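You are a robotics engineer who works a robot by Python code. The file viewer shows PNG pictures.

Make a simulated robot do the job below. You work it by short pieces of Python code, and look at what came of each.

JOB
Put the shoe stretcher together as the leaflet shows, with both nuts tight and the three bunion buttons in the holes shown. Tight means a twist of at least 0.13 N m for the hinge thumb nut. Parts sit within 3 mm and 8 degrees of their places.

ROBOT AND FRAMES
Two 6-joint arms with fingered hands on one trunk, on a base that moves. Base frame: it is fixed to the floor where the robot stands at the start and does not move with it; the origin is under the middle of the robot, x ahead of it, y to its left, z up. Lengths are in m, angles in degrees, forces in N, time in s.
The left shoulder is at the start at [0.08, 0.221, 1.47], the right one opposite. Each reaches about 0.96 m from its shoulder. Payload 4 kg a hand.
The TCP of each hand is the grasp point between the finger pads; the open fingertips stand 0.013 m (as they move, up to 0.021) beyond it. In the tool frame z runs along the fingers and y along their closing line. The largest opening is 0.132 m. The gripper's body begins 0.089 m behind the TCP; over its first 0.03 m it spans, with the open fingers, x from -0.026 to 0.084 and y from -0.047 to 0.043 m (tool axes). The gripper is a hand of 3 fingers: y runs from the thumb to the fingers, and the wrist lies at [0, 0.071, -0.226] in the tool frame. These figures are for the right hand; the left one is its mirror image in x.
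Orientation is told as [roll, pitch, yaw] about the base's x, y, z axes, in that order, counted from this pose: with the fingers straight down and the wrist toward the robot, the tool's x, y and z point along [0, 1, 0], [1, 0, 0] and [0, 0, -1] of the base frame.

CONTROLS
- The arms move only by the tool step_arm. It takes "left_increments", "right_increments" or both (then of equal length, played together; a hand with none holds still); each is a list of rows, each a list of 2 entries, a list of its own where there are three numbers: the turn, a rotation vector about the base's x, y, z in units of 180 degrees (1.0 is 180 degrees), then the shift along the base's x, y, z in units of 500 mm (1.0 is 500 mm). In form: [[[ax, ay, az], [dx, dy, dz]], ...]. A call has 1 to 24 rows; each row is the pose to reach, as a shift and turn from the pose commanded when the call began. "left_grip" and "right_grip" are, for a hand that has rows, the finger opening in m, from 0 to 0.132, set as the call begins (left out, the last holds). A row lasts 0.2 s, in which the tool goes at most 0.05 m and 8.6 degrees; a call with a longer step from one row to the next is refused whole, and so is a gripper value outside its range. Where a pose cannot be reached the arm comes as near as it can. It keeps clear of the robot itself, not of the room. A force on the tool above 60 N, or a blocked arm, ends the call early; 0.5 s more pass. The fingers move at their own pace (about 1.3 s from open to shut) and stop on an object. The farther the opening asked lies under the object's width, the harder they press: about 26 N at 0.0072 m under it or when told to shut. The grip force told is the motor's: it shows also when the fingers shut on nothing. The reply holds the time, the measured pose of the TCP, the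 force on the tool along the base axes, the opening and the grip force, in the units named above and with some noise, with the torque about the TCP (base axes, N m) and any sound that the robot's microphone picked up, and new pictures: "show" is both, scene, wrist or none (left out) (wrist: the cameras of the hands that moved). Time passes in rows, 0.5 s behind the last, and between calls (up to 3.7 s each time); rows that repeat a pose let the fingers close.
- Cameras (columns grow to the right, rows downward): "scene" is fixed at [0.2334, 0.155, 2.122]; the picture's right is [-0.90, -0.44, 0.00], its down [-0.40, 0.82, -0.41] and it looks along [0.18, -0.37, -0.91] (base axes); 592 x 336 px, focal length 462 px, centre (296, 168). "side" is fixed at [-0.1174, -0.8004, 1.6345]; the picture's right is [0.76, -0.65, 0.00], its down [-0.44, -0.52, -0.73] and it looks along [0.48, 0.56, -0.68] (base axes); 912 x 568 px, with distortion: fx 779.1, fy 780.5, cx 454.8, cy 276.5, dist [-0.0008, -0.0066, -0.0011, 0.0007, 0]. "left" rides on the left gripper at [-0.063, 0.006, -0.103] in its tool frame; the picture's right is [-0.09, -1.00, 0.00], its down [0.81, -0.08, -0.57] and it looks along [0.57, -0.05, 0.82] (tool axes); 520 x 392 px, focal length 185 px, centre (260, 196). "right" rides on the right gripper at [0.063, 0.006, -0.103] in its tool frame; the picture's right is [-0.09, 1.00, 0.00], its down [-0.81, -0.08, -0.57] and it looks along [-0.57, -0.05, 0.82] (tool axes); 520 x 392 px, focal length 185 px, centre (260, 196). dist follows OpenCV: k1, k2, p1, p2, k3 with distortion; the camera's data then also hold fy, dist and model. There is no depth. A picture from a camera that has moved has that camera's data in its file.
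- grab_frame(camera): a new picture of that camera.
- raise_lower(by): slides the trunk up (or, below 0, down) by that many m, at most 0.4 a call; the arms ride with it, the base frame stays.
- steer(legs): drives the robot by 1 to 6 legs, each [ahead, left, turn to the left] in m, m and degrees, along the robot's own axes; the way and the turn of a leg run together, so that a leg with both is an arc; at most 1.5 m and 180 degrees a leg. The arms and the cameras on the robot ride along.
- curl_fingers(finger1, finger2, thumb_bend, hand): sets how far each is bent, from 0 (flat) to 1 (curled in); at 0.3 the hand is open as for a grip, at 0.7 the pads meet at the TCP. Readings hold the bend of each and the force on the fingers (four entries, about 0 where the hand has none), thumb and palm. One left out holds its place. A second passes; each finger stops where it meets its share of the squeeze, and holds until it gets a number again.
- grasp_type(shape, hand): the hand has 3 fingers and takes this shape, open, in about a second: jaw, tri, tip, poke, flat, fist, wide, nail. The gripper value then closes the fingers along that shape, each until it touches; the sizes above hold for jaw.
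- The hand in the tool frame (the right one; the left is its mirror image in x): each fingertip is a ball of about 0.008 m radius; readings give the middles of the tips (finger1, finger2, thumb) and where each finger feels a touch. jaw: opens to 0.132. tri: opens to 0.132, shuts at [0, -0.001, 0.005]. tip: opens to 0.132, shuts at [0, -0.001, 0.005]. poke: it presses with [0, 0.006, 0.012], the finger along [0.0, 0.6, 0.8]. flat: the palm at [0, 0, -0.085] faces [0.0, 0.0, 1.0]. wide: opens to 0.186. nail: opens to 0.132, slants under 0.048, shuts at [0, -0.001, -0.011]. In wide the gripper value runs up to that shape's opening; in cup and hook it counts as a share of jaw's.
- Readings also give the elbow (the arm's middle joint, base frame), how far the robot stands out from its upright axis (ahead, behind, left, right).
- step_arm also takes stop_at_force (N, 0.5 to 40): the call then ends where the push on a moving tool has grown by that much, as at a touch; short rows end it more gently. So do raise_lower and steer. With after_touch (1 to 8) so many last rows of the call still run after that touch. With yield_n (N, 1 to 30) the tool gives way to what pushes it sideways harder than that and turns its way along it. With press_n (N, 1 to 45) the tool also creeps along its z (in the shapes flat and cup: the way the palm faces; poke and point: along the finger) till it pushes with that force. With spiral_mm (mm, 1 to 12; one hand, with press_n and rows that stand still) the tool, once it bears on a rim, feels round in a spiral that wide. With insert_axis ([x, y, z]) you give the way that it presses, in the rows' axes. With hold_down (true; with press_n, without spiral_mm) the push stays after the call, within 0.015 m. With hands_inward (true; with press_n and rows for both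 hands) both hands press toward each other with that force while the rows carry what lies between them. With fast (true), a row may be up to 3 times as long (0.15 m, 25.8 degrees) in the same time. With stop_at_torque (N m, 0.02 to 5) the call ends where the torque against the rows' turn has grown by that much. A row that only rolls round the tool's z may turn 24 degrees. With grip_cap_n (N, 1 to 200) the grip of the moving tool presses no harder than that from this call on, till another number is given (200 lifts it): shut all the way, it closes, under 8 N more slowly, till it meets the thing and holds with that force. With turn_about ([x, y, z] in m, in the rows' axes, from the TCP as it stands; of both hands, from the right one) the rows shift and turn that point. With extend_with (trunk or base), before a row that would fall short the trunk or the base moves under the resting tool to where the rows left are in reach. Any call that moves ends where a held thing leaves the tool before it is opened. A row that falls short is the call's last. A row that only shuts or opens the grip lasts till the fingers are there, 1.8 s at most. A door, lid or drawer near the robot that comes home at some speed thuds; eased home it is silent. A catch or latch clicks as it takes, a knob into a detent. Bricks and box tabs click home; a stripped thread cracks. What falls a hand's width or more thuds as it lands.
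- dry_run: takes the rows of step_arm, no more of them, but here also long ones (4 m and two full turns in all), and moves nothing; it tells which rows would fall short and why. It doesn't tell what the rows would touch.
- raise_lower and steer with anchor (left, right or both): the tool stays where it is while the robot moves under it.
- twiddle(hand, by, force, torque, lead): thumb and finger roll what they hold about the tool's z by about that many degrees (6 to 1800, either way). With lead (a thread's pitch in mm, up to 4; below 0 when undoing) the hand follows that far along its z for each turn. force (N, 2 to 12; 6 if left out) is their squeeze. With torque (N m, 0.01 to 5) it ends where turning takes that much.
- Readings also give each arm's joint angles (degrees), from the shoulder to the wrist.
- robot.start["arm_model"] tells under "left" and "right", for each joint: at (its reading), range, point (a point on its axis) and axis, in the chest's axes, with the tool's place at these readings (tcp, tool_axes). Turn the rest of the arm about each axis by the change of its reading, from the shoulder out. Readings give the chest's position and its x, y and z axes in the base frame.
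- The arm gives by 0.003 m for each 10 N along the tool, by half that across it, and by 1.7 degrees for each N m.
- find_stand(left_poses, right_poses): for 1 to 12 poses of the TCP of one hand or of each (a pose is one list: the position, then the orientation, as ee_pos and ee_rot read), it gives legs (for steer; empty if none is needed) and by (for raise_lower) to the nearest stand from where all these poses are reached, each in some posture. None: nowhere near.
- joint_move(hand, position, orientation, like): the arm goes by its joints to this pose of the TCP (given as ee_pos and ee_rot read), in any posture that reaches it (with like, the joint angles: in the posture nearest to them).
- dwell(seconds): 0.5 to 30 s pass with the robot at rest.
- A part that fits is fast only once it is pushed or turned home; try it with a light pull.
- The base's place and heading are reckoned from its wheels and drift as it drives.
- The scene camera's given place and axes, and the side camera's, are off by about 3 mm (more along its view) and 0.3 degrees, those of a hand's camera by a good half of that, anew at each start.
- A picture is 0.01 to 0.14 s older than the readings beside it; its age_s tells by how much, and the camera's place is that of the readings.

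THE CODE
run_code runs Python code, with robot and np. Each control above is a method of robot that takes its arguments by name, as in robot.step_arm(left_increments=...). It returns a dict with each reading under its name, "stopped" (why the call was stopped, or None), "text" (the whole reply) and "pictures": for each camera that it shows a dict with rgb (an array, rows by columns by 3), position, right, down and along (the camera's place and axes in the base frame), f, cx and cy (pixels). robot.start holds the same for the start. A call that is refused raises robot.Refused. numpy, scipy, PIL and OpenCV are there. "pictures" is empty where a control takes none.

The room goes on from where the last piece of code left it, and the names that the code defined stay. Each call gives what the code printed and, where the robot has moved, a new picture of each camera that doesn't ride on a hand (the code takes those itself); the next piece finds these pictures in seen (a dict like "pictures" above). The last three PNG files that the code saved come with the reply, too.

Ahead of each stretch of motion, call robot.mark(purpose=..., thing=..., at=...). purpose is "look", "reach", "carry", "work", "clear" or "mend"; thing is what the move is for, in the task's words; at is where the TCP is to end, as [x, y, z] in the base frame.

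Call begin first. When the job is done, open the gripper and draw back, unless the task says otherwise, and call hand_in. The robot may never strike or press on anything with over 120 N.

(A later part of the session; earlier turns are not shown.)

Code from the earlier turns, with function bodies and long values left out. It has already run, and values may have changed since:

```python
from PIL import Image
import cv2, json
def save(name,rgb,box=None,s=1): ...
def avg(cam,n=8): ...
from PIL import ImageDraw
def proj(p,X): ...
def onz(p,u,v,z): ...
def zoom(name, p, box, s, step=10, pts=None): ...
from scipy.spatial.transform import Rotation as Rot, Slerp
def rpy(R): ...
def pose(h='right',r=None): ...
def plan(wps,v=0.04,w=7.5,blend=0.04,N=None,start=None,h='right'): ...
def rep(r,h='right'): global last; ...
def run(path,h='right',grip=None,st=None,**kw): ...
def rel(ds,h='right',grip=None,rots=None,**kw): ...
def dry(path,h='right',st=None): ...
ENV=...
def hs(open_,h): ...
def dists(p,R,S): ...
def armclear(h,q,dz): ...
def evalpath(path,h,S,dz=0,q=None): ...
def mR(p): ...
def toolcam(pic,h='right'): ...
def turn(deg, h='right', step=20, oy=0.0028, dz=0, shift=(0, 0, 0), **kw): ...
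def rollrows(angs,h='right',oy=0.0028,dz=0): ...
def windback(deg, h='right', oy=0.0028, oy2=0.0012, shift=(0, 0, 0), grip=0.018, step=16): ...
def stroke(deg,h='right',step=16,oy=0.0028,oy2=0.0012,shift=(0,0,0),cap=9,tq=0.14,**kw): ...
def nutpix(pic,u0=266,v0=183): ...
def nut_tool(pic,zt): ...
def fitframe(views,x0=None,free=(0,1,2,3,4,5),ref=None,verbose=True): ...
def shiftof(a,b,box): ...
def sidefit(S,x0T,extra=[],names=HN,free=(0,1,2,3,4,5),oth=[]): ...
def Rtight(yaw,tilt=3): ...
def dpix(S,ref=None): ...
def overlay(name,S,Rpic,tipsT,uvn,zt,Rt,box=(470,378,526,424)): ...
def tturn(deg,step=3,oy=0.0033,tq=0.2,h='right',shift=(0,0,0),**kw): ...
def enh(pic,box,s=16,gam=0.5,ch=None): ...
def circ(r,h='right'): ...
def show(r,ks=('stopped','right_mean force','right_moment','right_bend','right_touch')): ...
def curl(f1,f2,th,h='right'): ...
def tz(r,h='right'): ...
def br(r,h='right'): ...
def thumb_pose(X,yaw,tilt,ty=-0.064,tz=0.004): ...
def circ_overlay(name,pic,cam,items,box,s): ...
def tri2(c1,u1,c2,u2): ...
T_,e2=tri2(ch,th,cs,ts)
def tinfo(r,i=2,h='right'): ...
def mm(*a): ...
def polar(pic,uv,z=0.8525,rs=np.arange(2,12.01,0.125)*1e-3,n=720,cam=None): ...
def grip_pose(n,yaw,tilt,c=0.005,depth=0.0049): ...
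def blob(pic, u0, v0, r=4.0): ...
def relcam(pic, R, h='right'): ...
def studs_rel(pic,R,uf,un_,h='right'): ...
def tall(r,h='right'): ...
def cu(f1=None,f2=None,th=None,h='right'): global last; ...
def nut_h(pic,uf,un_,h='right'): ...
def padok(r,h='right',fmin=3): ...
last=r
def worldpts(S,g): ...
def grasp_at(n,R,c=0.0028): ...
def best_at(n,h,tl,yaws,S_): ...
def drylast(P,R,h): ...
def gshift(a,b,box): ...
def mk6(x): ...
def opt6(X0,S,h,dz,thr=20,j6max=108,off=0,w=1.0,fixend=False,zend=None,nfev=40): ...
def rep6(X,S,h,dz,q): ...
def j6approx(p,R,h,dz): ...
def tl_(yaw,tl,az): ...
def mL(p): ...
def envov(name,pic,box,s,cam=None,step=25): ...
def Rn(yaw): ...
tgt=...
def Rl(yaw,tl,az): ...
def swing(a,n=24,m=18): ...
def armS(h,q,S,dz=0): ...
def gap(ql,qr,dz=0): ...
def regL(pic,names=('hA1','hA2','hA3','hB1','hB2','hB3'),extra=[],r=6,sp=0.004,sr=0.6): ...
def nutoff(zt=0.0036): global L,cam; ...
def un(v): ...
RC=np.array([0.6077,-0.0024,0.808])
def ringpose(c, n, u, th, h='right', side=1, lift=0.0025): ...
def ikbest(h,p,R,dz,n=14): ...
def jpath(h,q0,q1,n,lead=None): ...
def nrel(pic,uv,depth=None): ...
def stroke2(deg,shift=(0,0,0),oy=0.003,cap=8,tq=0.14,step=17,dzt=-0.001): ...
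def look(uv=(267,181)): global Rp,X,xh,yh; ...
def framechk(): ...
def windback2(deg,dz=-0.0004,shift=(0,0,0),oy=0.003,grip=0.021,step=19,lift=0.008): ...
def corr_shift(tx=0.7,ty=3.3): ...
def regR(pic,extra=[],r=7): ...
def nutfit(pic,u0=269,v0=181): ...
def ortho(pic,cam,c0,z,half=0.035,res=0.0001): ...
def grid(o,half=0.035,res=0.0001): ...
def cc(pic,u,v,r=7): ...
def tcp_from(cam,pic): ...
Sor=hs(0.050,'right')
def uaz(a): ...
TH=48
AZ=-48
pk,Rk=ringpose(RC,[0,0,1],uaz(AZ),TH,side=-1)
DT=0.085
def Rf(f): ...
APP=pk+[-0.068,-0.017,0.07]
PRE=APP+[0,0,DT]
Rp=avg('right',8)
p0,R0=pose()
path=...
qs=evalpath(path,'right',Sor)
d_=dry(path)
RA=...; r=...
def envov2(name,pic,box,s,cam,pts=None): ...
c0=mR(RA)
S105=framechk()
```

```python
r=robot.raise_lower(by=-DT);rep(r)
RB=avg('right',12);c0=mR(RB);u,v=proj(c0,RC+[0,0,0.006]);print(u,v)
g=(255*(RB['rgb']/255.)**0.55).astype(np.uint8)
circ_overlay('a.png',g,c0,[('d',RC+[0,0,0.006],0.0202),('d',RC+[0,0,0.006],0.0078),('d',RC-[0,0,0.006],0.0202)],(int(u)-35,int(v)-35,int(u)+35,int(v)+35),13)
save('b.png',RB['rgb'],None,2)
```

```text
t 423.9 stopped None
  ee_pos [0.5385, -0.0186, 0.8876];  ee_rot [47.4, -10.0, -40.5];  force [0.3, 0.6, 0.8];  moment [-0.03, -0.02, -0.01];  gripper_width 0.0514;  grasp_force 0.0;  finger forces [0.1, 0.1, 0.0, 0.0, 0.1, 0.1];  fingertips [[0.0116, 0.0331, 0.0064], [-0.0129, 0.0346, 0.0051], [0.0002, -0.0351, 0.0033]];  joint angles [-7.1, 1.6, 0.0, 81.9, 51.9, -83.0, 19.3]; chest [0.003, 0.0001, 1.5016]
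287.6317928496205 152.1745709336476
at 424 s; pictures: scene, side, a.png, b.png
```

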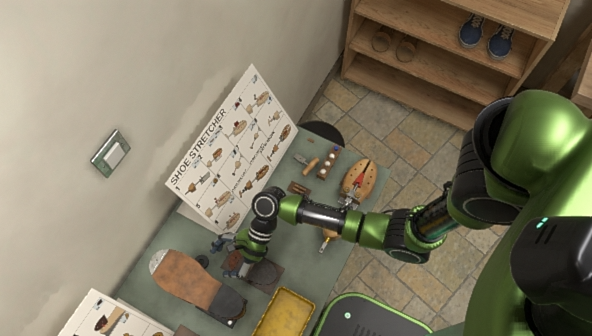

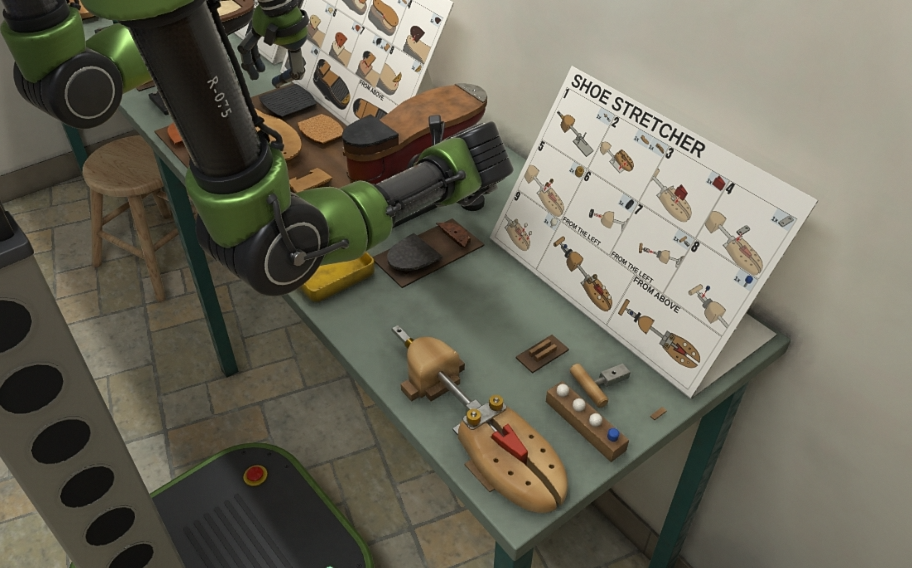

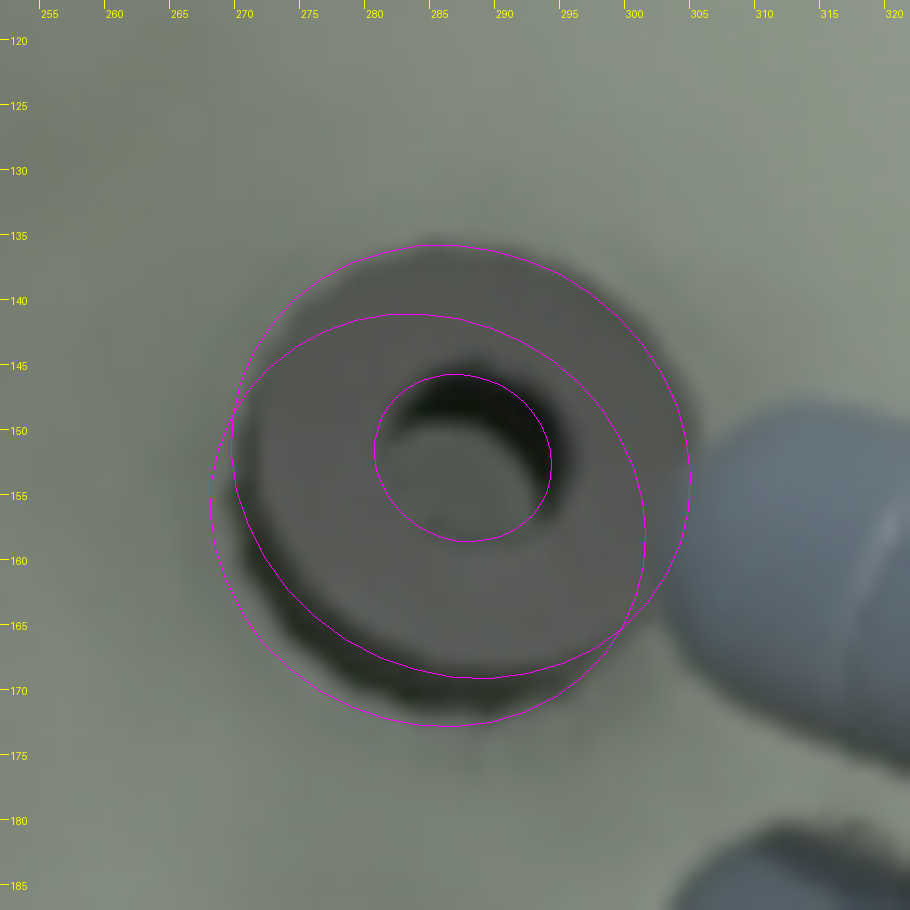

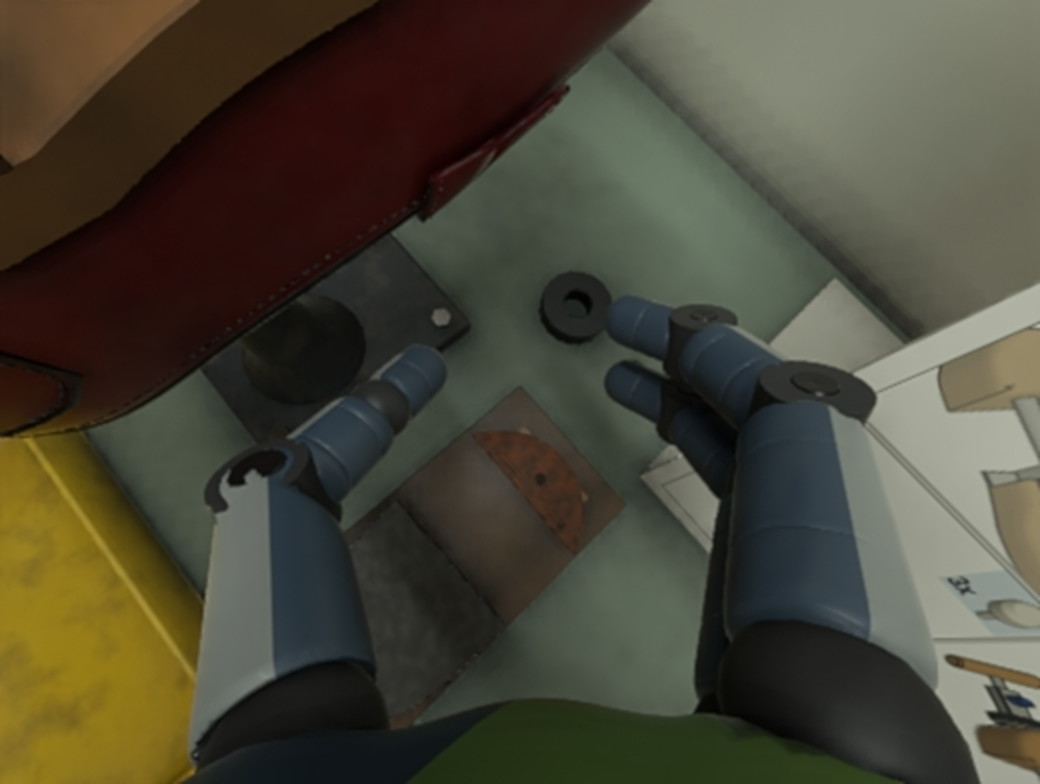

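```python
p,R=pose();c_=relcam(RB,R);Xr=onz(c_,289,151.7,0.814-p[2])+p;print(Xr)
RC2=np.array([Xr[0],Xr[1],0.808]);pk,Rk=ringpose(RC2,[0,0,1],uaz(AZ),TH,side=-1,lift=0.0035)
print(pk)
tgt=pk+[0,0,0.010]
path=plan([(p+(tgt-p)*[0.8,0.8,0.72],Rk),(tgt,Rk)],v=0.025,blend=0.02)
Sor=hs(0.052,'right');evalpath(path,'right',Sor)
robot.mark(purpose='reach',thing='black ring',at=pk.round(4).tolist())
r=run(path);br(r)
RCp=avg('right',12);save('b.png',RCp['rgb'],None,2)
p,R=pose();c_=relcam(RCp,R);c_['position']=c_['position']+p
g=(255*(RCp['rgb']/255.)**0.55).astype(np.uint8)
T_=np.array(r['right_fingertips'])@R.T+p
circ_overlay('a.png',g,c_,[('d',RC2+[0,0,0.006],0.02),('d',RC2+[0,0,0.006],0.0078),('d',RC2-[0,0,0.006],0.02)]+[('ball',t,0.008) for t in T_],(190,135,340,235),7)
print(T_)
```

```text
Traceback (most recent call last):
  File "code293", line 2, in <module>
    p,R=pose();c_=relcam(RB,R);Xr=onz(c_,289,151.7,0.814-p[2])+p;print(Xr)
        ~~~~^^
  File "code9", line 5, in pose
    return np.array(r[h+'_ee_pos']),Rrpy(r[h+'_ee_rot'])
                                    ~~~~^^^^^^^^^^^^^^^^
  File "code7", line 6, in Rrpy
    def Rrpy(r): return Rot.from_euler('xyz',r,degrees=True).as_matrix()@RB
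                        ~~~~~~~~~~~~~~~~~~~~~~~~~~~~~~~~~~~~~~~~~~~~~~~~^~~
ValueError: matmul: Input operand 1 does not have enough dimensions (has 0, gufunc core with signature (n?,k),(k,m?)->(n?,m?) requires 1)
at 424 s; pictures: none, as the robot has not moved
```

```python
PicB=RB;RB=np.array([[0,1,0],[1,0,0],[0,0,-1.]]).T
p,R=pose();print(np.round(R-Rk,3).max());c_=relcam(PicB,R);Xr=onz(c_,289,151.7,0.814-p[2])+p;print(Xr)
RC2=np.array([Xr[0],Xr[1],0.808]);pk,Rk=ringpose(RC2,[0,0,1],uaz(AZ),TH,side=-1,lift=0.0035)
print(pk,rpy(Rk))
tgt=pk+[0,0,0.010]
path=plan([(p+(tgt-p)*[0.8,0.8,0.72],Rk),(tgt,Rk)],v=0.025,blend=0.02)
Sor=hs(0.052,'right');evalpath(path,'right',Sor)
assert min(dists(a,b,Sor).min() for a,b in path)>0.006 and np.abs(R-Rk).max()<0.02
robot.mark(purpose='reach',thing='black ring',at=pk.round(4).tolist())
r=run(path);br(r)
PicC=avg('right',12);save('b.png',PicC['rgb'],None,2)
p,R=pose();c_=relcam(PicC,R);c_['position']=c_['position']+p
g=(255*(PicC['rgb']/255.)**0.55).astype(np.uint8)
T_=np.array(r['right_fingertips'])@R.T+p
circ_overlay('a.png',g,c_,[('d',RC2+[0,0,0.006],0.02),('d',RC2+[0,0,0.006],0.0078),('d',RC2-[0,0,0.006],0.02)]+[('ball',t,0.008) for t in T_],(190,135,340,235),7)
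print(T_)
```

```text
0.003
[ 0.6082 -0.0022  0.814 ]
[ 0.6082 -0.0012  0.819 ] [ 47.2051 -10.0167 -40.2527]
n 6 margin [33, 35, 37, 39, 41, 42]
 clear [24, 23, 18, 13, 13, 13] arm 67
t 425.6 stopped None
  ee_pos [0.6085, -0.0012, 0.8296];  ee_rot [47.5, -10.0, -40.5];  force [0.2, -0.2, 0.1];  moment [0.06, 0.01, -0.01];  gripper_width 0.0514;  grasp_force 0.1;  finger forces [0.1, 0.0, 0.0, 0.0, 0.0, 0.0];  fingertips [[0.0116, 0.0331, 0.0064], [-0.0129, 0.0346, 0.0051], [0.0002, -0.0351, 0.0033]];  joint angles [-8.3, 18.1, 0.0, 49.6, 54.8, -72.7, 7.0]; chest [0.0034, 0.0002, 1.5016]
  | right joints allow a turn about the tool's z of: [130.0, -190.0]
t 425.6 F [0.2, -0.2, 0.1] mean None M [0.06, 0.01, -0.01] ff [0.1, 0.0, 0.0] tips [[11.6, 33.1, 6.4], [-12.9, 34.6, 5.1], [0.2, -35.1, 3.3]] touch None b [0.54, 0.54, 0.54]
[[ 0.6409 -0.0123  0.8395]
 [ 0.6329 -0.0286  0.8228]
 [ 0.5842  0.023   0.8215]]
at 426 s; pictures: scene, side, b.png, a.png
```

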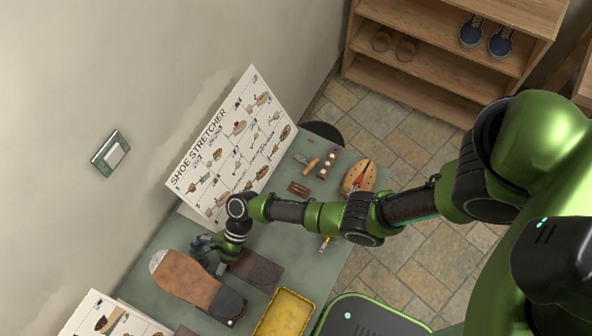

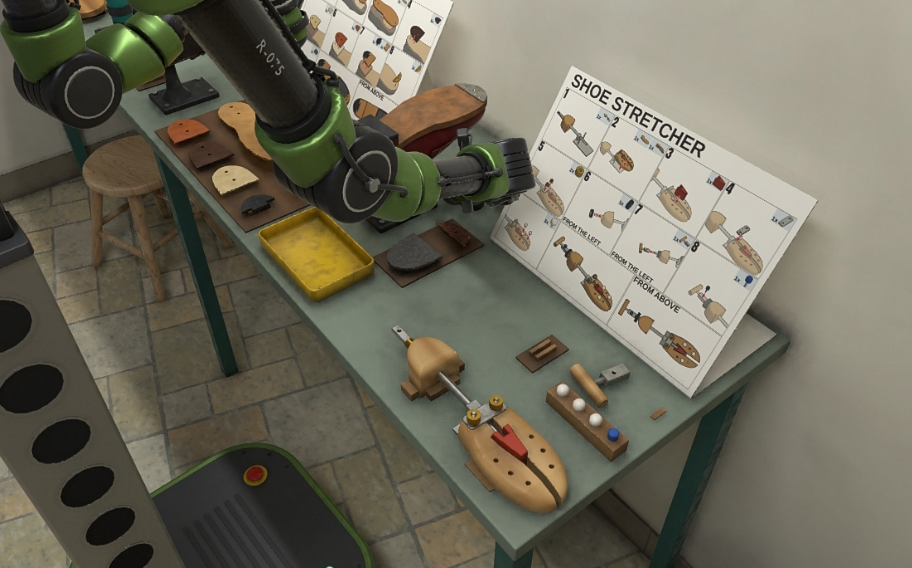

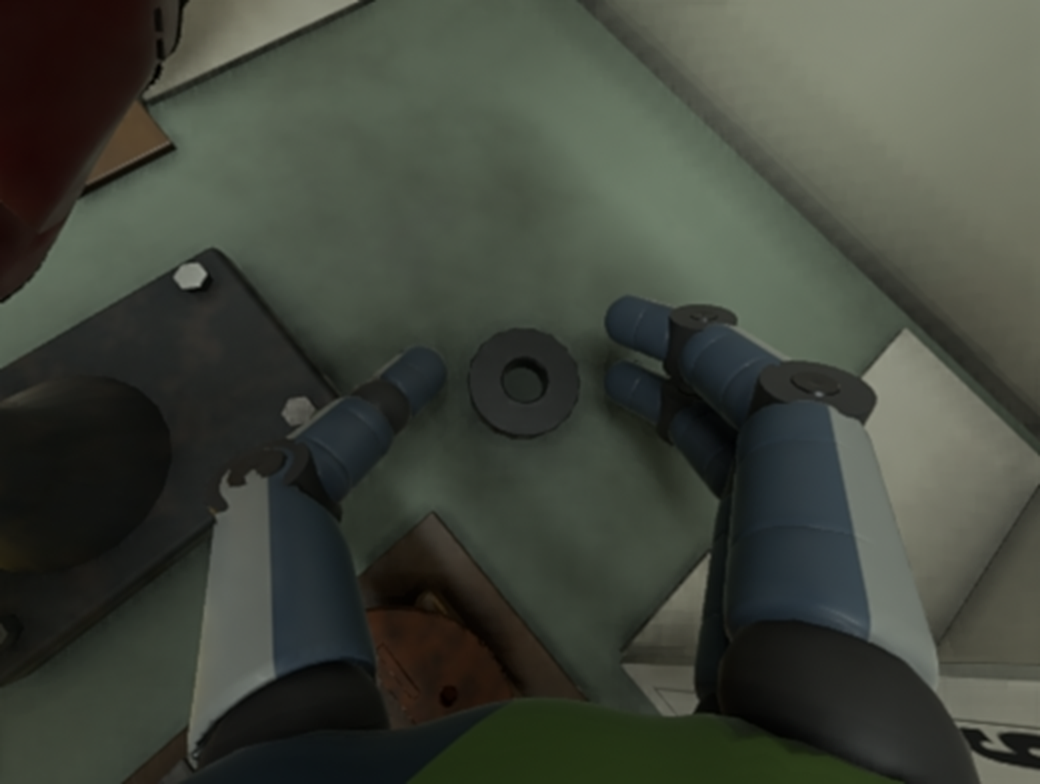

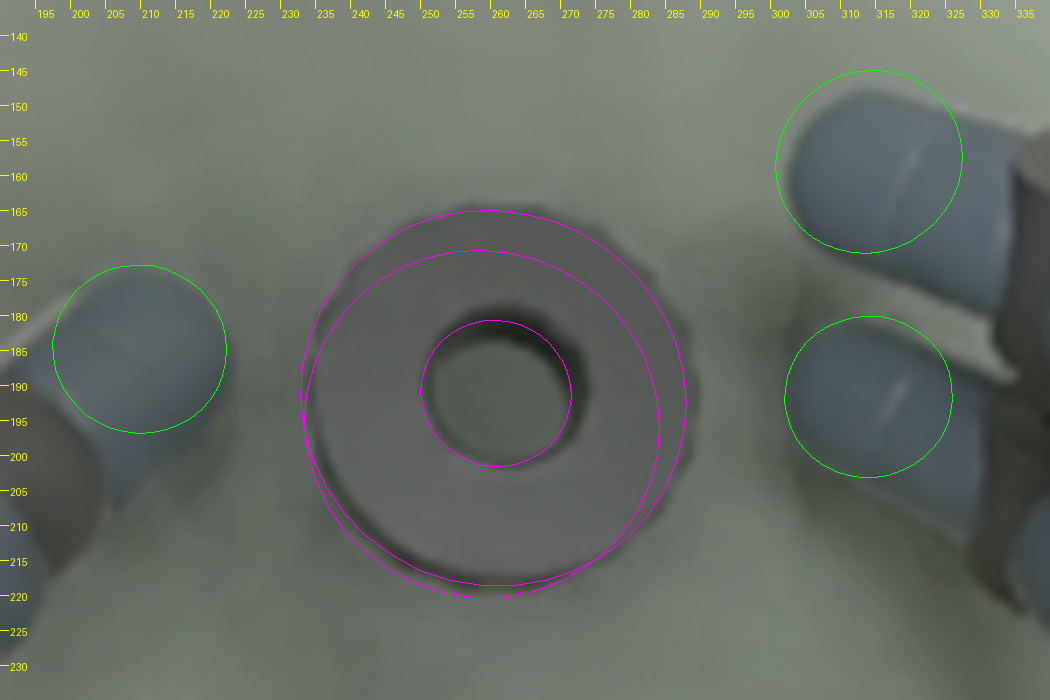

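```python
p,R=pose();Xr=onz(c_,262.1,190.2,0.814);print(Xr, 'stand corner',onz(mR(PicB),235,163,0.812))
s=Xr-RC2;s[2]=0;print(s)
r=rel([s+[0,0,-z] for z in (0.003,0.006,0.008,0.010,0.012,0.014)],stop_at_force=1.5);br(r)
p,R=pose();print(np.array(r['right_fingertips'])@R.T+p)
PicD=avg('right',8);g=(255*(PicD['rgb']/255.)**0.55).astype(np.uint8);zoom('a.png',g,(170,135,340,245),6)
```

```text
[ 0.6093 -0.0024  0.814 ] stand corner [0.5557 0.0273 0.812 ]
[ 0.0011 -0.0001  0.    ]
t 427.2 stopped stopped in row 6 (right hand): the force on the tool changed by as much as was asked; the commanded pose now lies on the row's line, as far along as the tool got
  ee_pos [0.6106, -0.0016, 0.821];  ee_rot [47.5, -10.0, -40.5];  force [-0.7, 0.9, 0.1];  moment [0.01, 0.0, 0.0];  gripper_width 0.0514;  grasp_force 0.1;  finger forces [0.0, 0.0, 0.1, 0.0, 0.2, 0.1];  fingertips [[0.0116, 0.0331, 0.0064], [-0.0129, 0.0346, 0.0051], [0.0002, -0.0351, 0.0033]];  joint angles [-8.2, 19.7, 0.0, 45.5, 55.5, -71.3, 4.8]; chest [0.0033, 0.0004, 1.5016]
  | right joints allow a turn about the tool's z of: [130.0, -190.0]
  | stopped in row 6 (right hand): the force on the tool changed by as much as was asked; the commanded pose now lies on the row's line, as far along as the tool got
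t 427.2 F [-0.7, 0.9, 0.1] mean None M [0.01, 0.0, 0.0] ff [0.0, 0.0, 0.2] tips [[11.6, 33.1, 6.4], [-12.9, 34.6, 5.1], [0.2, -35.1, 3.3]] touch None b [0.54, 0.54, 0.54]
[[ 0.643  -0.0127  0.8309]
 [ 0.635  -0.029   0.8142]
 [ 0.5863  0.0226  0.8129]]
at 427 s; pictures: scene, side, a.png
```

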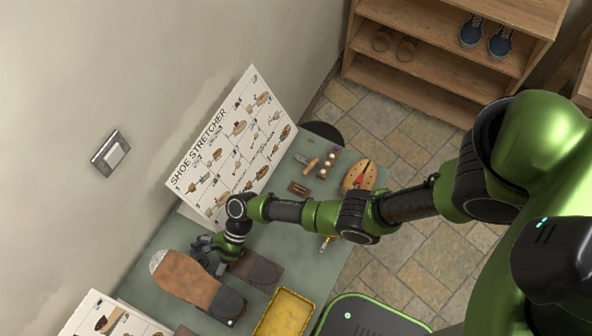

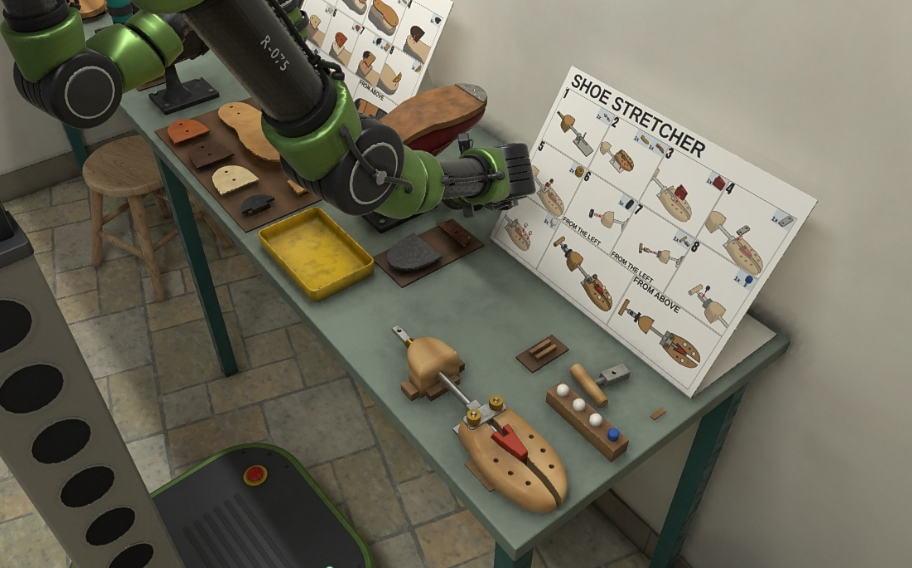

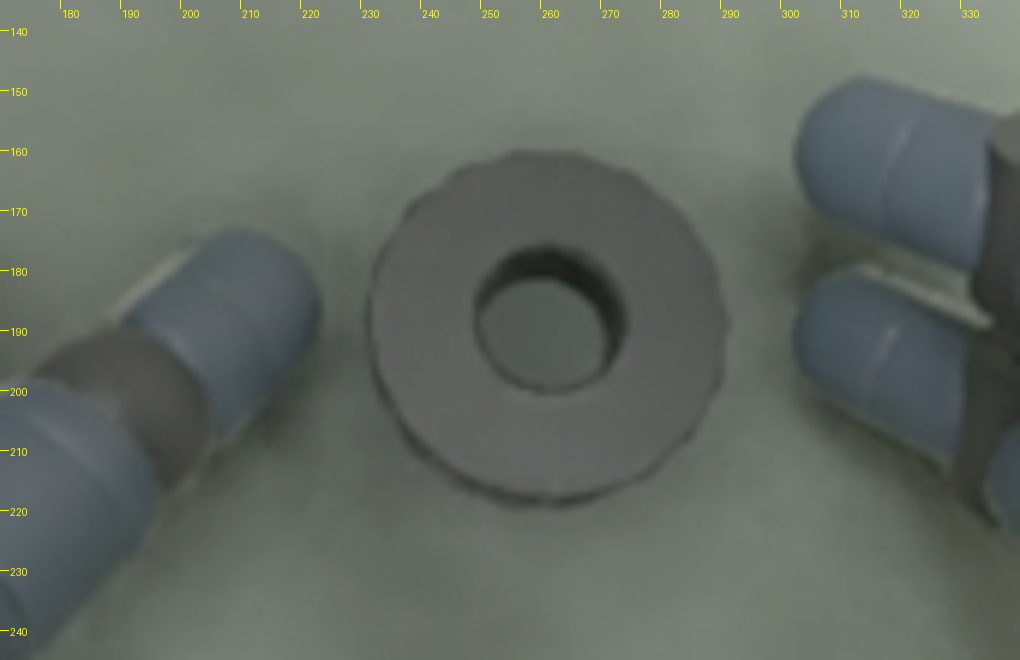

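```python
r=rel([[0,0,-0.0003],[0,0,-0.0008],[0,0,-0.001],[0,0,-0.001],[0,0,-0.001]],grip=0.031,grip_cap_n=10);br(r);tall(r)
p,R=pose();print(np.array(r['right_fingertips'])@R.T+p)
PicE=avg('right',8);g=(255*(PicE['rgb']/255.)**0.55).astype(np.uint8);zoom('a.png',g,(170,135,340,245),6)
```

```text
t 429.4 stopped None
  ee_pos [0.6083, -0.0005, 0.8207];  ee_rot [47.5, -10.1, -40.5];  force [0.8, 0.1, 1.7];  moment [0.0, -0.02, 0.0];  gripper_width 0.0327;  grasp_force 6.7;  finger forces [0.0, 6.1, 0.0, 0.0, 5.8, 0.0];  fingertips [[0.0123, 0.0192, 0.003], [-0.0126, 0.0282, 0.0063], [0.0004, -0.0236, 0.0042]];  joint angles [-8.2, 19.6, 0.0, 45.7, 55.4, -71.3, 4.8]; chest [0.0029, 0.0004, 1.5016]
  | left_mean force: [-0.04, 0.37, 0.09]
  | right_mean force: [0.36, 0.54, 1.56]
  | right_touch: [-, [-0.0115, 0.0218, 0.0066], [-0.0025, -0.0173, 0.0035]]
  | right joints allow a turn about the tool's z of: [130.0, -190.0]
t 429.4 F [0.8, 0.1, 1.7] mean [0.36, 0.54, 1.56] M [0.0, -0.02, 0.0] ff [0.0, 6.1, 5.8] tips [[12.3, 19.2, 3.0], [-12.6, 28.2, 6.3], [0.4, -23.6, 4.2]] touch [None, [-0.0115, 0.0218, 0.0066], [-0.0025, -0.0173, 0.0035]] b [0.64, 0.58, 0.6]
   0 ball depth -10.3 
   1 ball depth 8.4 touch depth 8.9 dist 6.5
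   2 ball depth 6.6 touch depth 7.2 dist 7.0
   circ (array([-0.0081,  0.0018]), 0.0268)
[[ 0.6286 -0.004   0.831 ]
 [ 0.6287 -0.023   0.8123]
 [ 0.5932  0.0169  0.8141]]
at 429 s; pictures: scene, side, a.png
```

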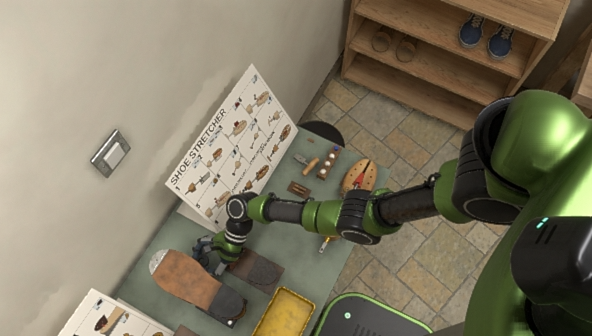

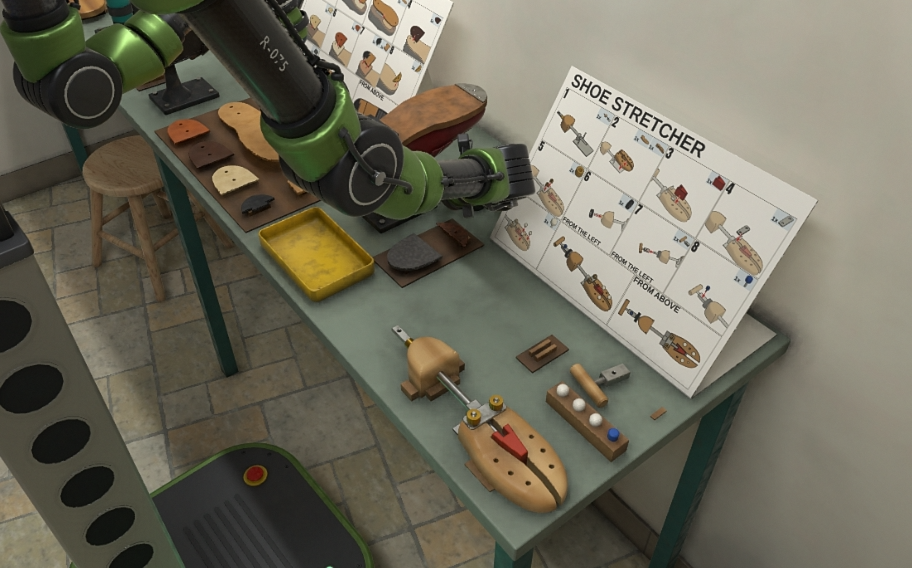

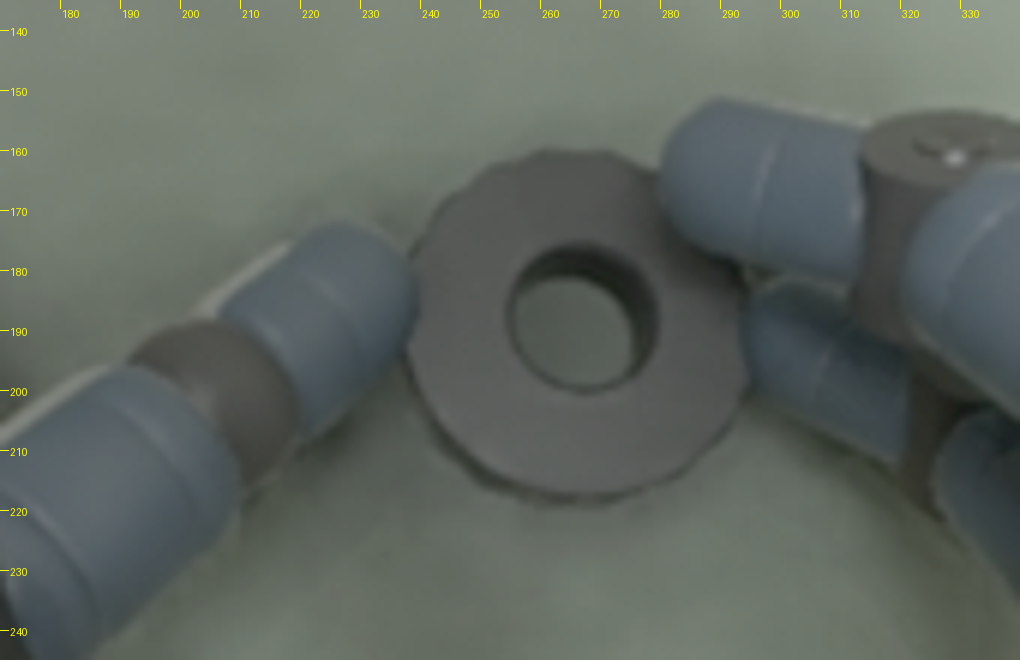

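```python
p,R=pose();c_=relcam(PicE,R)
top=onz(c_,266.8,188,0.814-p[2]);RING_c=R.T@(top-[0,0,0.006]);RING_n=R.T@np.array([0,0,1.]);print(RING_c*1e3,RING_n)
tips=np.array(last['right_fingertips']);RING_u=un(tips[1]-tips[2]);RING_u=un(RING_u-RING_n*(RING_u@RING_n));print(RING_u)
def holdpose(c,n,u):
    n=un(n);u=un(np.array(u)-n*(np.array(u)@n))
    Rr=np.c_[u,n,np.cross(u,n)]@np.c_[RING_u,RING_n,np.cross(RING_u,RING_n)].T
    return np.array(c)-Rr@RING_c,Rr
Shr=hs(0.036,'right')
def ringS():
    e2=np.cross(RING_u,RING_n);return np.array([np.r_[RING_c+0.014*(np.cos(a)*RING_u+np.sin(a)*e2),0.007] for a in np.linspace(0,6.28,12)])
Sring=np.vstack([Shr,ringS()])
hd=np.radians(-3.15);AX=np.array([-np.sin(hd),np.cos(hd),0]);EX=np.array([np.cos(hd),np.sin(hd),0])
TE=np.array([0.3132,-0.169,0.8275]);cz=last['chest position'][2]
for ro in (12,16,20,24):
    u=EX*np.cos(np.radians(ro))+np.array([0,0,1])*np.sin(np.radians(ro))
    for s_ in (0.016,-0.046):
        pp,RR=holdpose(TE+AX*s_,AX,u);Xs=Shr[:,:3]@RR.T+pp;tab=Xs[:,2]-Shr[:,3]-0.802
        m,q=ikbest('right',pp,RR,1.587-cz,5)
        print(ro,s_,[round(float(tab[a:b].min()*1e3)) for a,b in((0,14),(14,28),(28,42),(42,99))],(dists(pp,RR,Shr)*1e3).round()[[0,3]],round(m),None if q is None else (q.round(),round(armclear('right',q,1.587-cz))),(tips@RR.T+pp)[:,2].round(4))
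for A in ([-0.045,-0.014,0.02],[-0.055,-0.016,0.025],[-0.065,-0.017,0.03]):
    pa=plan([(p+[-0.004,-0.002,0.012],R),(p+A,R)],v=0.025,blend=0.01)
    print(A,[round(dists(a,b,Sring).min()*1e3) for a,b in pa],[round(dists(p+A+[0,0,d],R,Sring).min()*1e3) for d in np.linspace(0,DT,6)])
```

```text
[-10.4815   1.2297   7.98  ] [ 0.7259  0.1754 -0.6651]
[-0.2196  0.9754  0.0175]
12 0.016 [11, 6, 22, 44] [25. 16.] 8 (array([ -42.,   11.,    0.,   43.,   -5., -107.,   53.]), 25) [0.8169 0.8321 0.821 ]
12 -0.046 [11, 6, 22, 44] [73. 32.] 7 (array([ -34.,    3.,    0.,   53.,  -12., -108.,   46.]), 73) [0.8169 0.8321 0.821 ]
16 0.016 [9, 8, 24, 42] [34. 14.] 10 (array([ -43.,    9.,    0.,   46.,   -6., -105.,   56.]), 35) [0.8179 0.8339 0.8192]
16 -0.046 [9, 8, 24, 42] [79. 30.] 9 (array([ -35.,    1.,    0.,   56.,  -12., -106.,   49.]), 80) [0.8179 0.8339 0.8192]
20 0.016 [7, 9, 26, 40] [44. 12.] 11 (array([ -44.,    7.,    0.,   49.,   -7., -104.,   59.]), 44) [0.819  0.8357 0.8175]
20 -0.046 [7, 9, 26, 40] [86. 29.] 11 (array([ -36.,   -0.,    0.,   58.,  -13., -104.,   52.]), 87) [0.819  0.8357 0.8175]
24 0.016 [5, 11, 27, 38] [54. 11.] 13 (array([ -46.,    6.,    0.,   51.,   -8., -102.,   63.]), 54) [0.8202 0.8375 0.8158]
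24 -0.046 [5, 11, 27, 38] [93. 28.] 13 (array([ -38.,   -2.,    0.,   60.,  -14., -102.,   56.]), 94) [0.8202 0.8375 0.8158]
[-0.045, -0.014, 0.02] [15, 13, 12, 7] [7, 20, 24, 17, 16, 16]
[-0.055, -0.016, 0.025] [15, 14, 14, 7, 6] [6, 23, 26, 21, 21, 21]
[-0.065, -0.017, 0.03] [15, 15, 10, 9, 11] [11, 28, 27, 25, 25, 25]
at 429 s; pictures: none, as the robot has not moved
```

```python
pa=plan([(p+[-0.004,-0.003,0.02],R),(p+[-0.062,-0.016,0.05],R)],v=0.025,blend=0.02)
cl=[round(dists(a,b,Sring).min()*1e3) for a,b in pa];print(cl)
assert min(cl)>=11
robot.mark(purpose='carry',thing='black ring',at=[0.32,-0.15,0.83])
r=run(pa);br(r)
PicF=avg('right',8);g=(255*(PicF['rgb']/255.)**0.55).astype(np.uint8);zoom('a.png',g,(170,135,340,245),6)
p,R=pose();cl=[round(dists(p+[0,0,d],R,Sring).min()*1e3) for d in np.linspace(0,DT,6)];print(cl)
if min(cl)>12 and r['right_finger forces'][1]>3:
    r=robot.raise_lower(by=DT);rep(r);br(r)
    PicF=avg('right',8);g=(255*(PicF['rgb']/255.)**0.55).astype(np.uint8);zoom('b.png',g,(170,135,340,245),6)
```

```text
[15, 16, 24, 27, 31]
t 431.0 stopped None
  ee_pos [0.5464, -0.0185, 0.8689];  ee_rot [47.2, -10.0, -40.5];  force [-0.5, -0.1, 0.7];  moment [-0.04, 0.02, -0.03];  gripper_width 0.0321;  grasp_force 5.5;  finger forces [0.1, 4.7, 0.0, 0.0, 5.1, 0.0];  fingertips [[0.0122, 0.0206, 0.0042], [-0.0118, 0.0274, 0.0057], [-0.0001, -0.0258, 0.004]];  joint angles [-7.1, 3.9, 0.0, 76.1, 52.2, -81.0, 16.7]; chest [0.0028, 0.0001, 1.5019]
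  | right_touch: [-, [-0.0122, 0.0213, 0.0077], [-0.0017, -0.0181, 0.0041]]
  | right joints allow a turn about the tool's z of: [130.0, -200.0]
t 431.0 F [-0.5, -0.1, 0.7] mean None M [-0.04, 0.02, -0.03] ff [0.1, 4.7, 5.1] tips [[12.2, 20.6, 4.2], [-11.8, 27.4, 5.7], [-0.1, -25.8, 4.0]] touch [None, [-0.0122, 0.0213, 0.0077], [-0.0017, -0.0181, 0.0041]] b [0.63, 0.58, 0.6]
[29, 27, 25, 25, 25, 25]
t 432.7 stopped None
  ee_pos [0.5474, -0.0173, 0.9543];  ee_rot [47.2, -10.0, -40.5];  force [1.3, 0.8, -0.3];  moment [0.01, 0.03, -0.01];  gripper_width 0.0324;  grasp_force 5.8;  finger forces [0.0, 4.4, 0.0, 0.1, 4.6, 0.0];  fingertips [[0.0121, 0.021, 0.005], [-0.0118, 0.0274, 0.0057], [-0.0001, -0.0258, 0.004]];  joint angles [-7.2, 3.8, 0.0, 76.5, 52.2, -81.0, 16.9]; chest [0.0035, 0.0002, 1.5851]
  | right_touch: [-, [-0.0114, 0.021, 0.0074], [-0.0019, -0.018, 0.0045]]
t 432.7 F [1.3, 0.8, -0.3] mean None M [0.01, 0.03, -0.01] ff [0.0, 4.4, 4.6] tips [[12.1, 21.0, 5.0], [-11.8, 27.4, 5.7], [-0.1, -25.8, 4.0]] touch [None, [-0.0114, 0.021, 0.0074], [-0.0019, -0.018, 0.0045]] b [0.62, 0.59, 0.6]
at 433 s; pictures: scene, side, a.png, b.png
```

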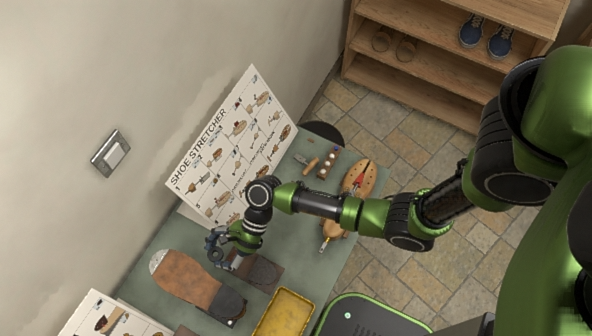

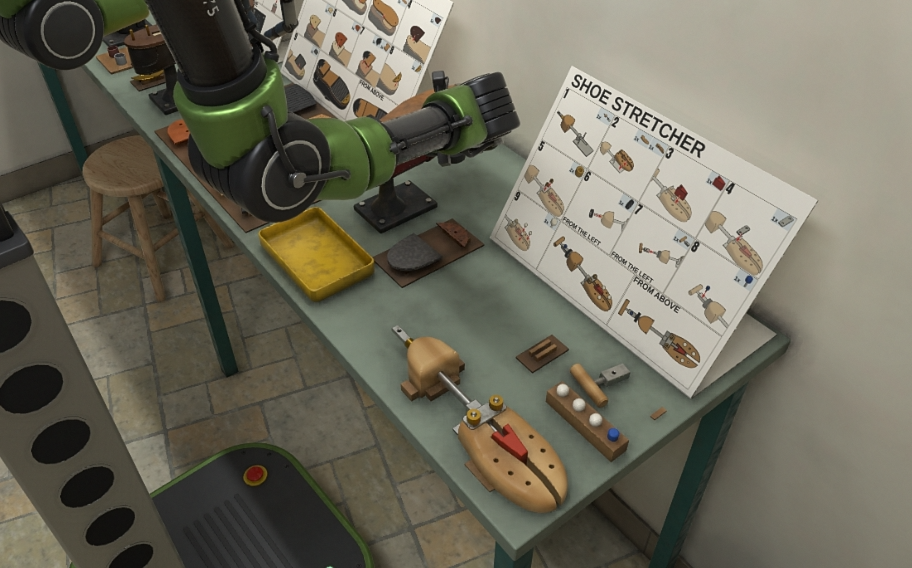

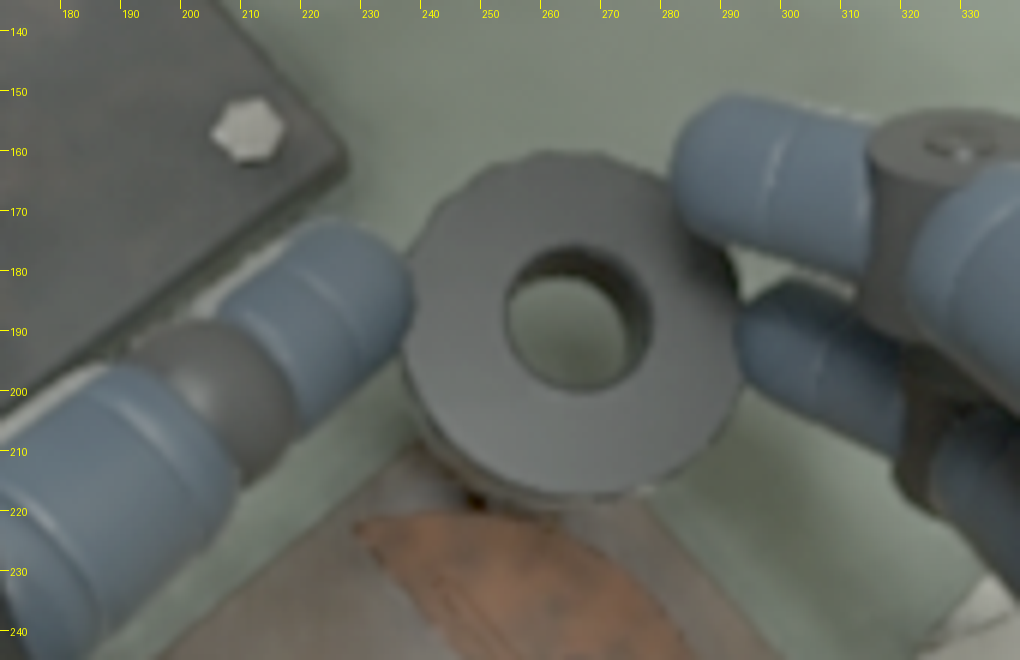

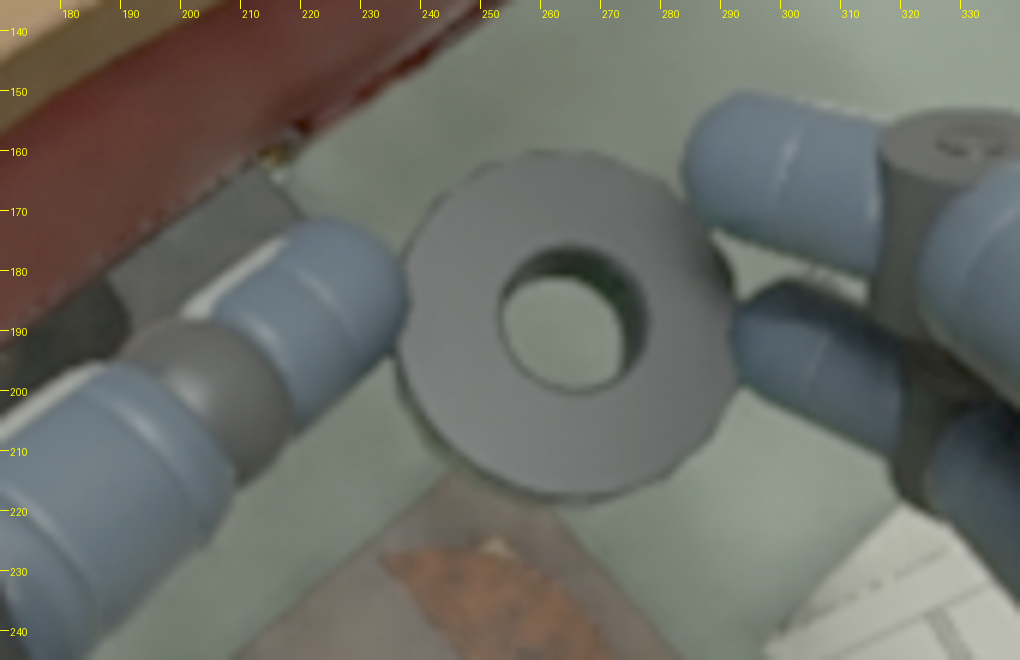

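```python
RING_c=RING_c+np.array([0,-0.001,0])
RO=18
UU=EX*np.cos(np.radians(RO))+np.array([0,0,1])*np.sin(np.radians(RO))
pP,RP=holdpose(TE+AX*0.018+[0,0,0.003],AX,UU);print(pP,rpy(RP),RP[:,2])
p0,R0=pose();dR=Rot.from_matrix(RP@R0.T).as_rotvec();print(np.degrees(np.linalg.norm(dR)))
# the stretcher as obstacle
def boxpts(lo,hi,d=0.004): return np.array(np.meshgrid(*[np.arange(a,b+d/2,d) for a,b in zip(lo,hi)])).reshape(3,-1).T
HEEL=boxpts([0.279,-0.278,0.802],[0.337,-0.22,0.862]);TANG=boxpts([0.308,-0.22,0.823],[0.318,-0.169,0.832],0.002)
from scipy.spatial import cKDTree
tH=cKDTree(np.vstack([HEEL,TANG]))
def stclear(p,R,S_): Xs=S_[:,:3]@R.T+p;return (tH.query(Xs)[0]-S_[:,3]).min()*1e3,(Xs[:,2]-S_[:,3]).min()*1e3-802
for W in ([([0.49,-0.075,0.905],0.2),([0.42,-0.13,0.865],0.55),([0.345,-0.14,0.85],0.9)],[([0.49,-0.08,0.895],0.15),([0.43,-0.14,0.855],0.45),([0.35,-0.14,0.845],0.88)]):
    path=plan([(np.array(a),Rf(f)) for a,f in W]+[(pP,RP)],v=0.035,w=7)
    qs=evalpath(path,'right',Sring);print([tuple(np.round(stclear(a,b,Sring)).astype(int).tolist()) for a,b in path],dry(path))
```

```text
[ 0.3126 -0.138   0.8289] [-44.3103 -10.0567   7.1093] [ 0.2104 -0.6777 -0.7046]
92.94263859901774
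n 15 margin [33, 30, 28, 26, 24, 22, 20, 18, 16, 13, 11, 9, 8, 8, 9]
 clear [37, 63, 69, 57, 46, 40, 37, 37, 41, 46, 43, 41, 40, 26, 17] arm 38
[(205, 123), (183, 104), (164, 87), (152, 74), (136, 64), (117, 56), (98, 48), (80, 42), (64, 37), (50, 34), (37, 31), (24, 27), (15, 21), (12, 13), (13, 8)] every row is in reach
n 16 margin [33, 32, 30, 29, 27, 25, 24, 22, 20, 17, 15, 12, 10, 9, 9, 9]
 clear [36, 61, 65, 48, 37, 32, 33, 37, 40, 45, 44, 41, 38, 37, 24, 17] arm 38
[(203, 122), (178, 102), (153, 83), (134, 66), (122, 54), (104, 44), (87, 36), (72, 31), (60, 27), (49, 25), (39, 24), (30, 23), (21, 20), (13, 16), (13, 11), (13, 8)] every row is in reach
at 433 s; pictures: scene, side
```

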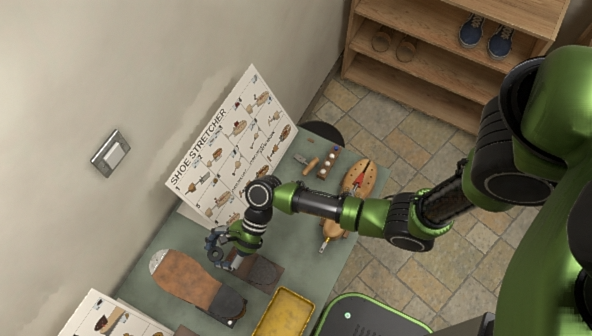

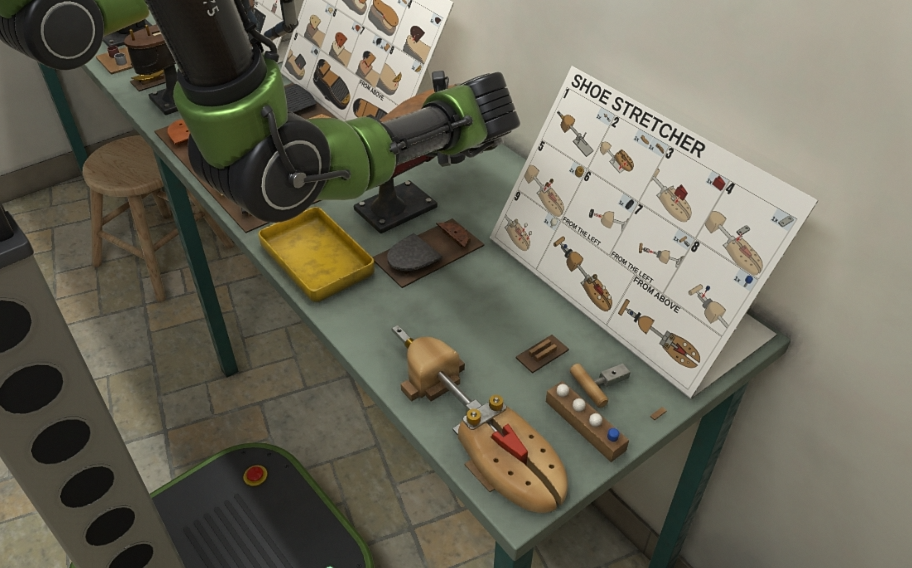

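```python
W=[([0.49,-0.075,0.905],0.2),([0.42,-0.13,0.865],0.55),([0.345,-0.138,0.85],0.9)]
path=plan([(np.array(a),Rf(f)) for a,f in W]+[(pP,RP)],v=0.035,w=7)
robot.mark(purpose='carry',thing='black ring',at=pP.round(4).tolist())
r=run(path);br(r)
PicG=avg('right',12);g=(255*(PicG['rgb']/255.)**0.55).astype(np.uint8);zoom('a.png',g,(190,120,340,245),7)
SG=avg('side',8);zoom('b.png',SG,(350,270,450,360),9,10)
```

```text
t 434.4 stopped stopped in row 6 (right hand): the held thing left the tool; the commanded pose is now the measured one
  ee_pos [0.4751, -0.0859, 0.897];  ee_rot [22.4, -18.0, -28.5];  force [0.5, 0.2, -1.0];  moment [0.0, 0.0, 0.03];  gripper_width 0.0314;  grasp_force 0.1;  finger forces [0.0, 0.0, 0.0, 0.0, 0.0, 0.0];  fingertips [[0.0119, 0.0229, 0.0052], [-0.0122, 0.0226, 0.006], [-0.0001, -0.0258, 0.004]];  joint angles [-9.2, -1.5, 0.0, 82.4, 28.1, -89.6, 24.0]; chest [0.0031, 0.0001, 1.5852]
  | right joints allow a turn about the tool's z of: [130.0, -210.0]
  | stopped in row 6 (right hand): the held thing left the tool; the commanded pose is now the measured one
t 434.4 F [0.5, 0.2, -1.0] mean None M [0.0, 0.0, 0.03] ff [0.0, 0.0, 0.0] tips [[11.9, 22.9, 5.2], [-12.2, 22.6, 6.0], [-0.1, -25.8, 4.0]] touch None b [0.61, 0.61, 0.6]
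at 434 s; pictures: scene, side, a.png, b.png
```

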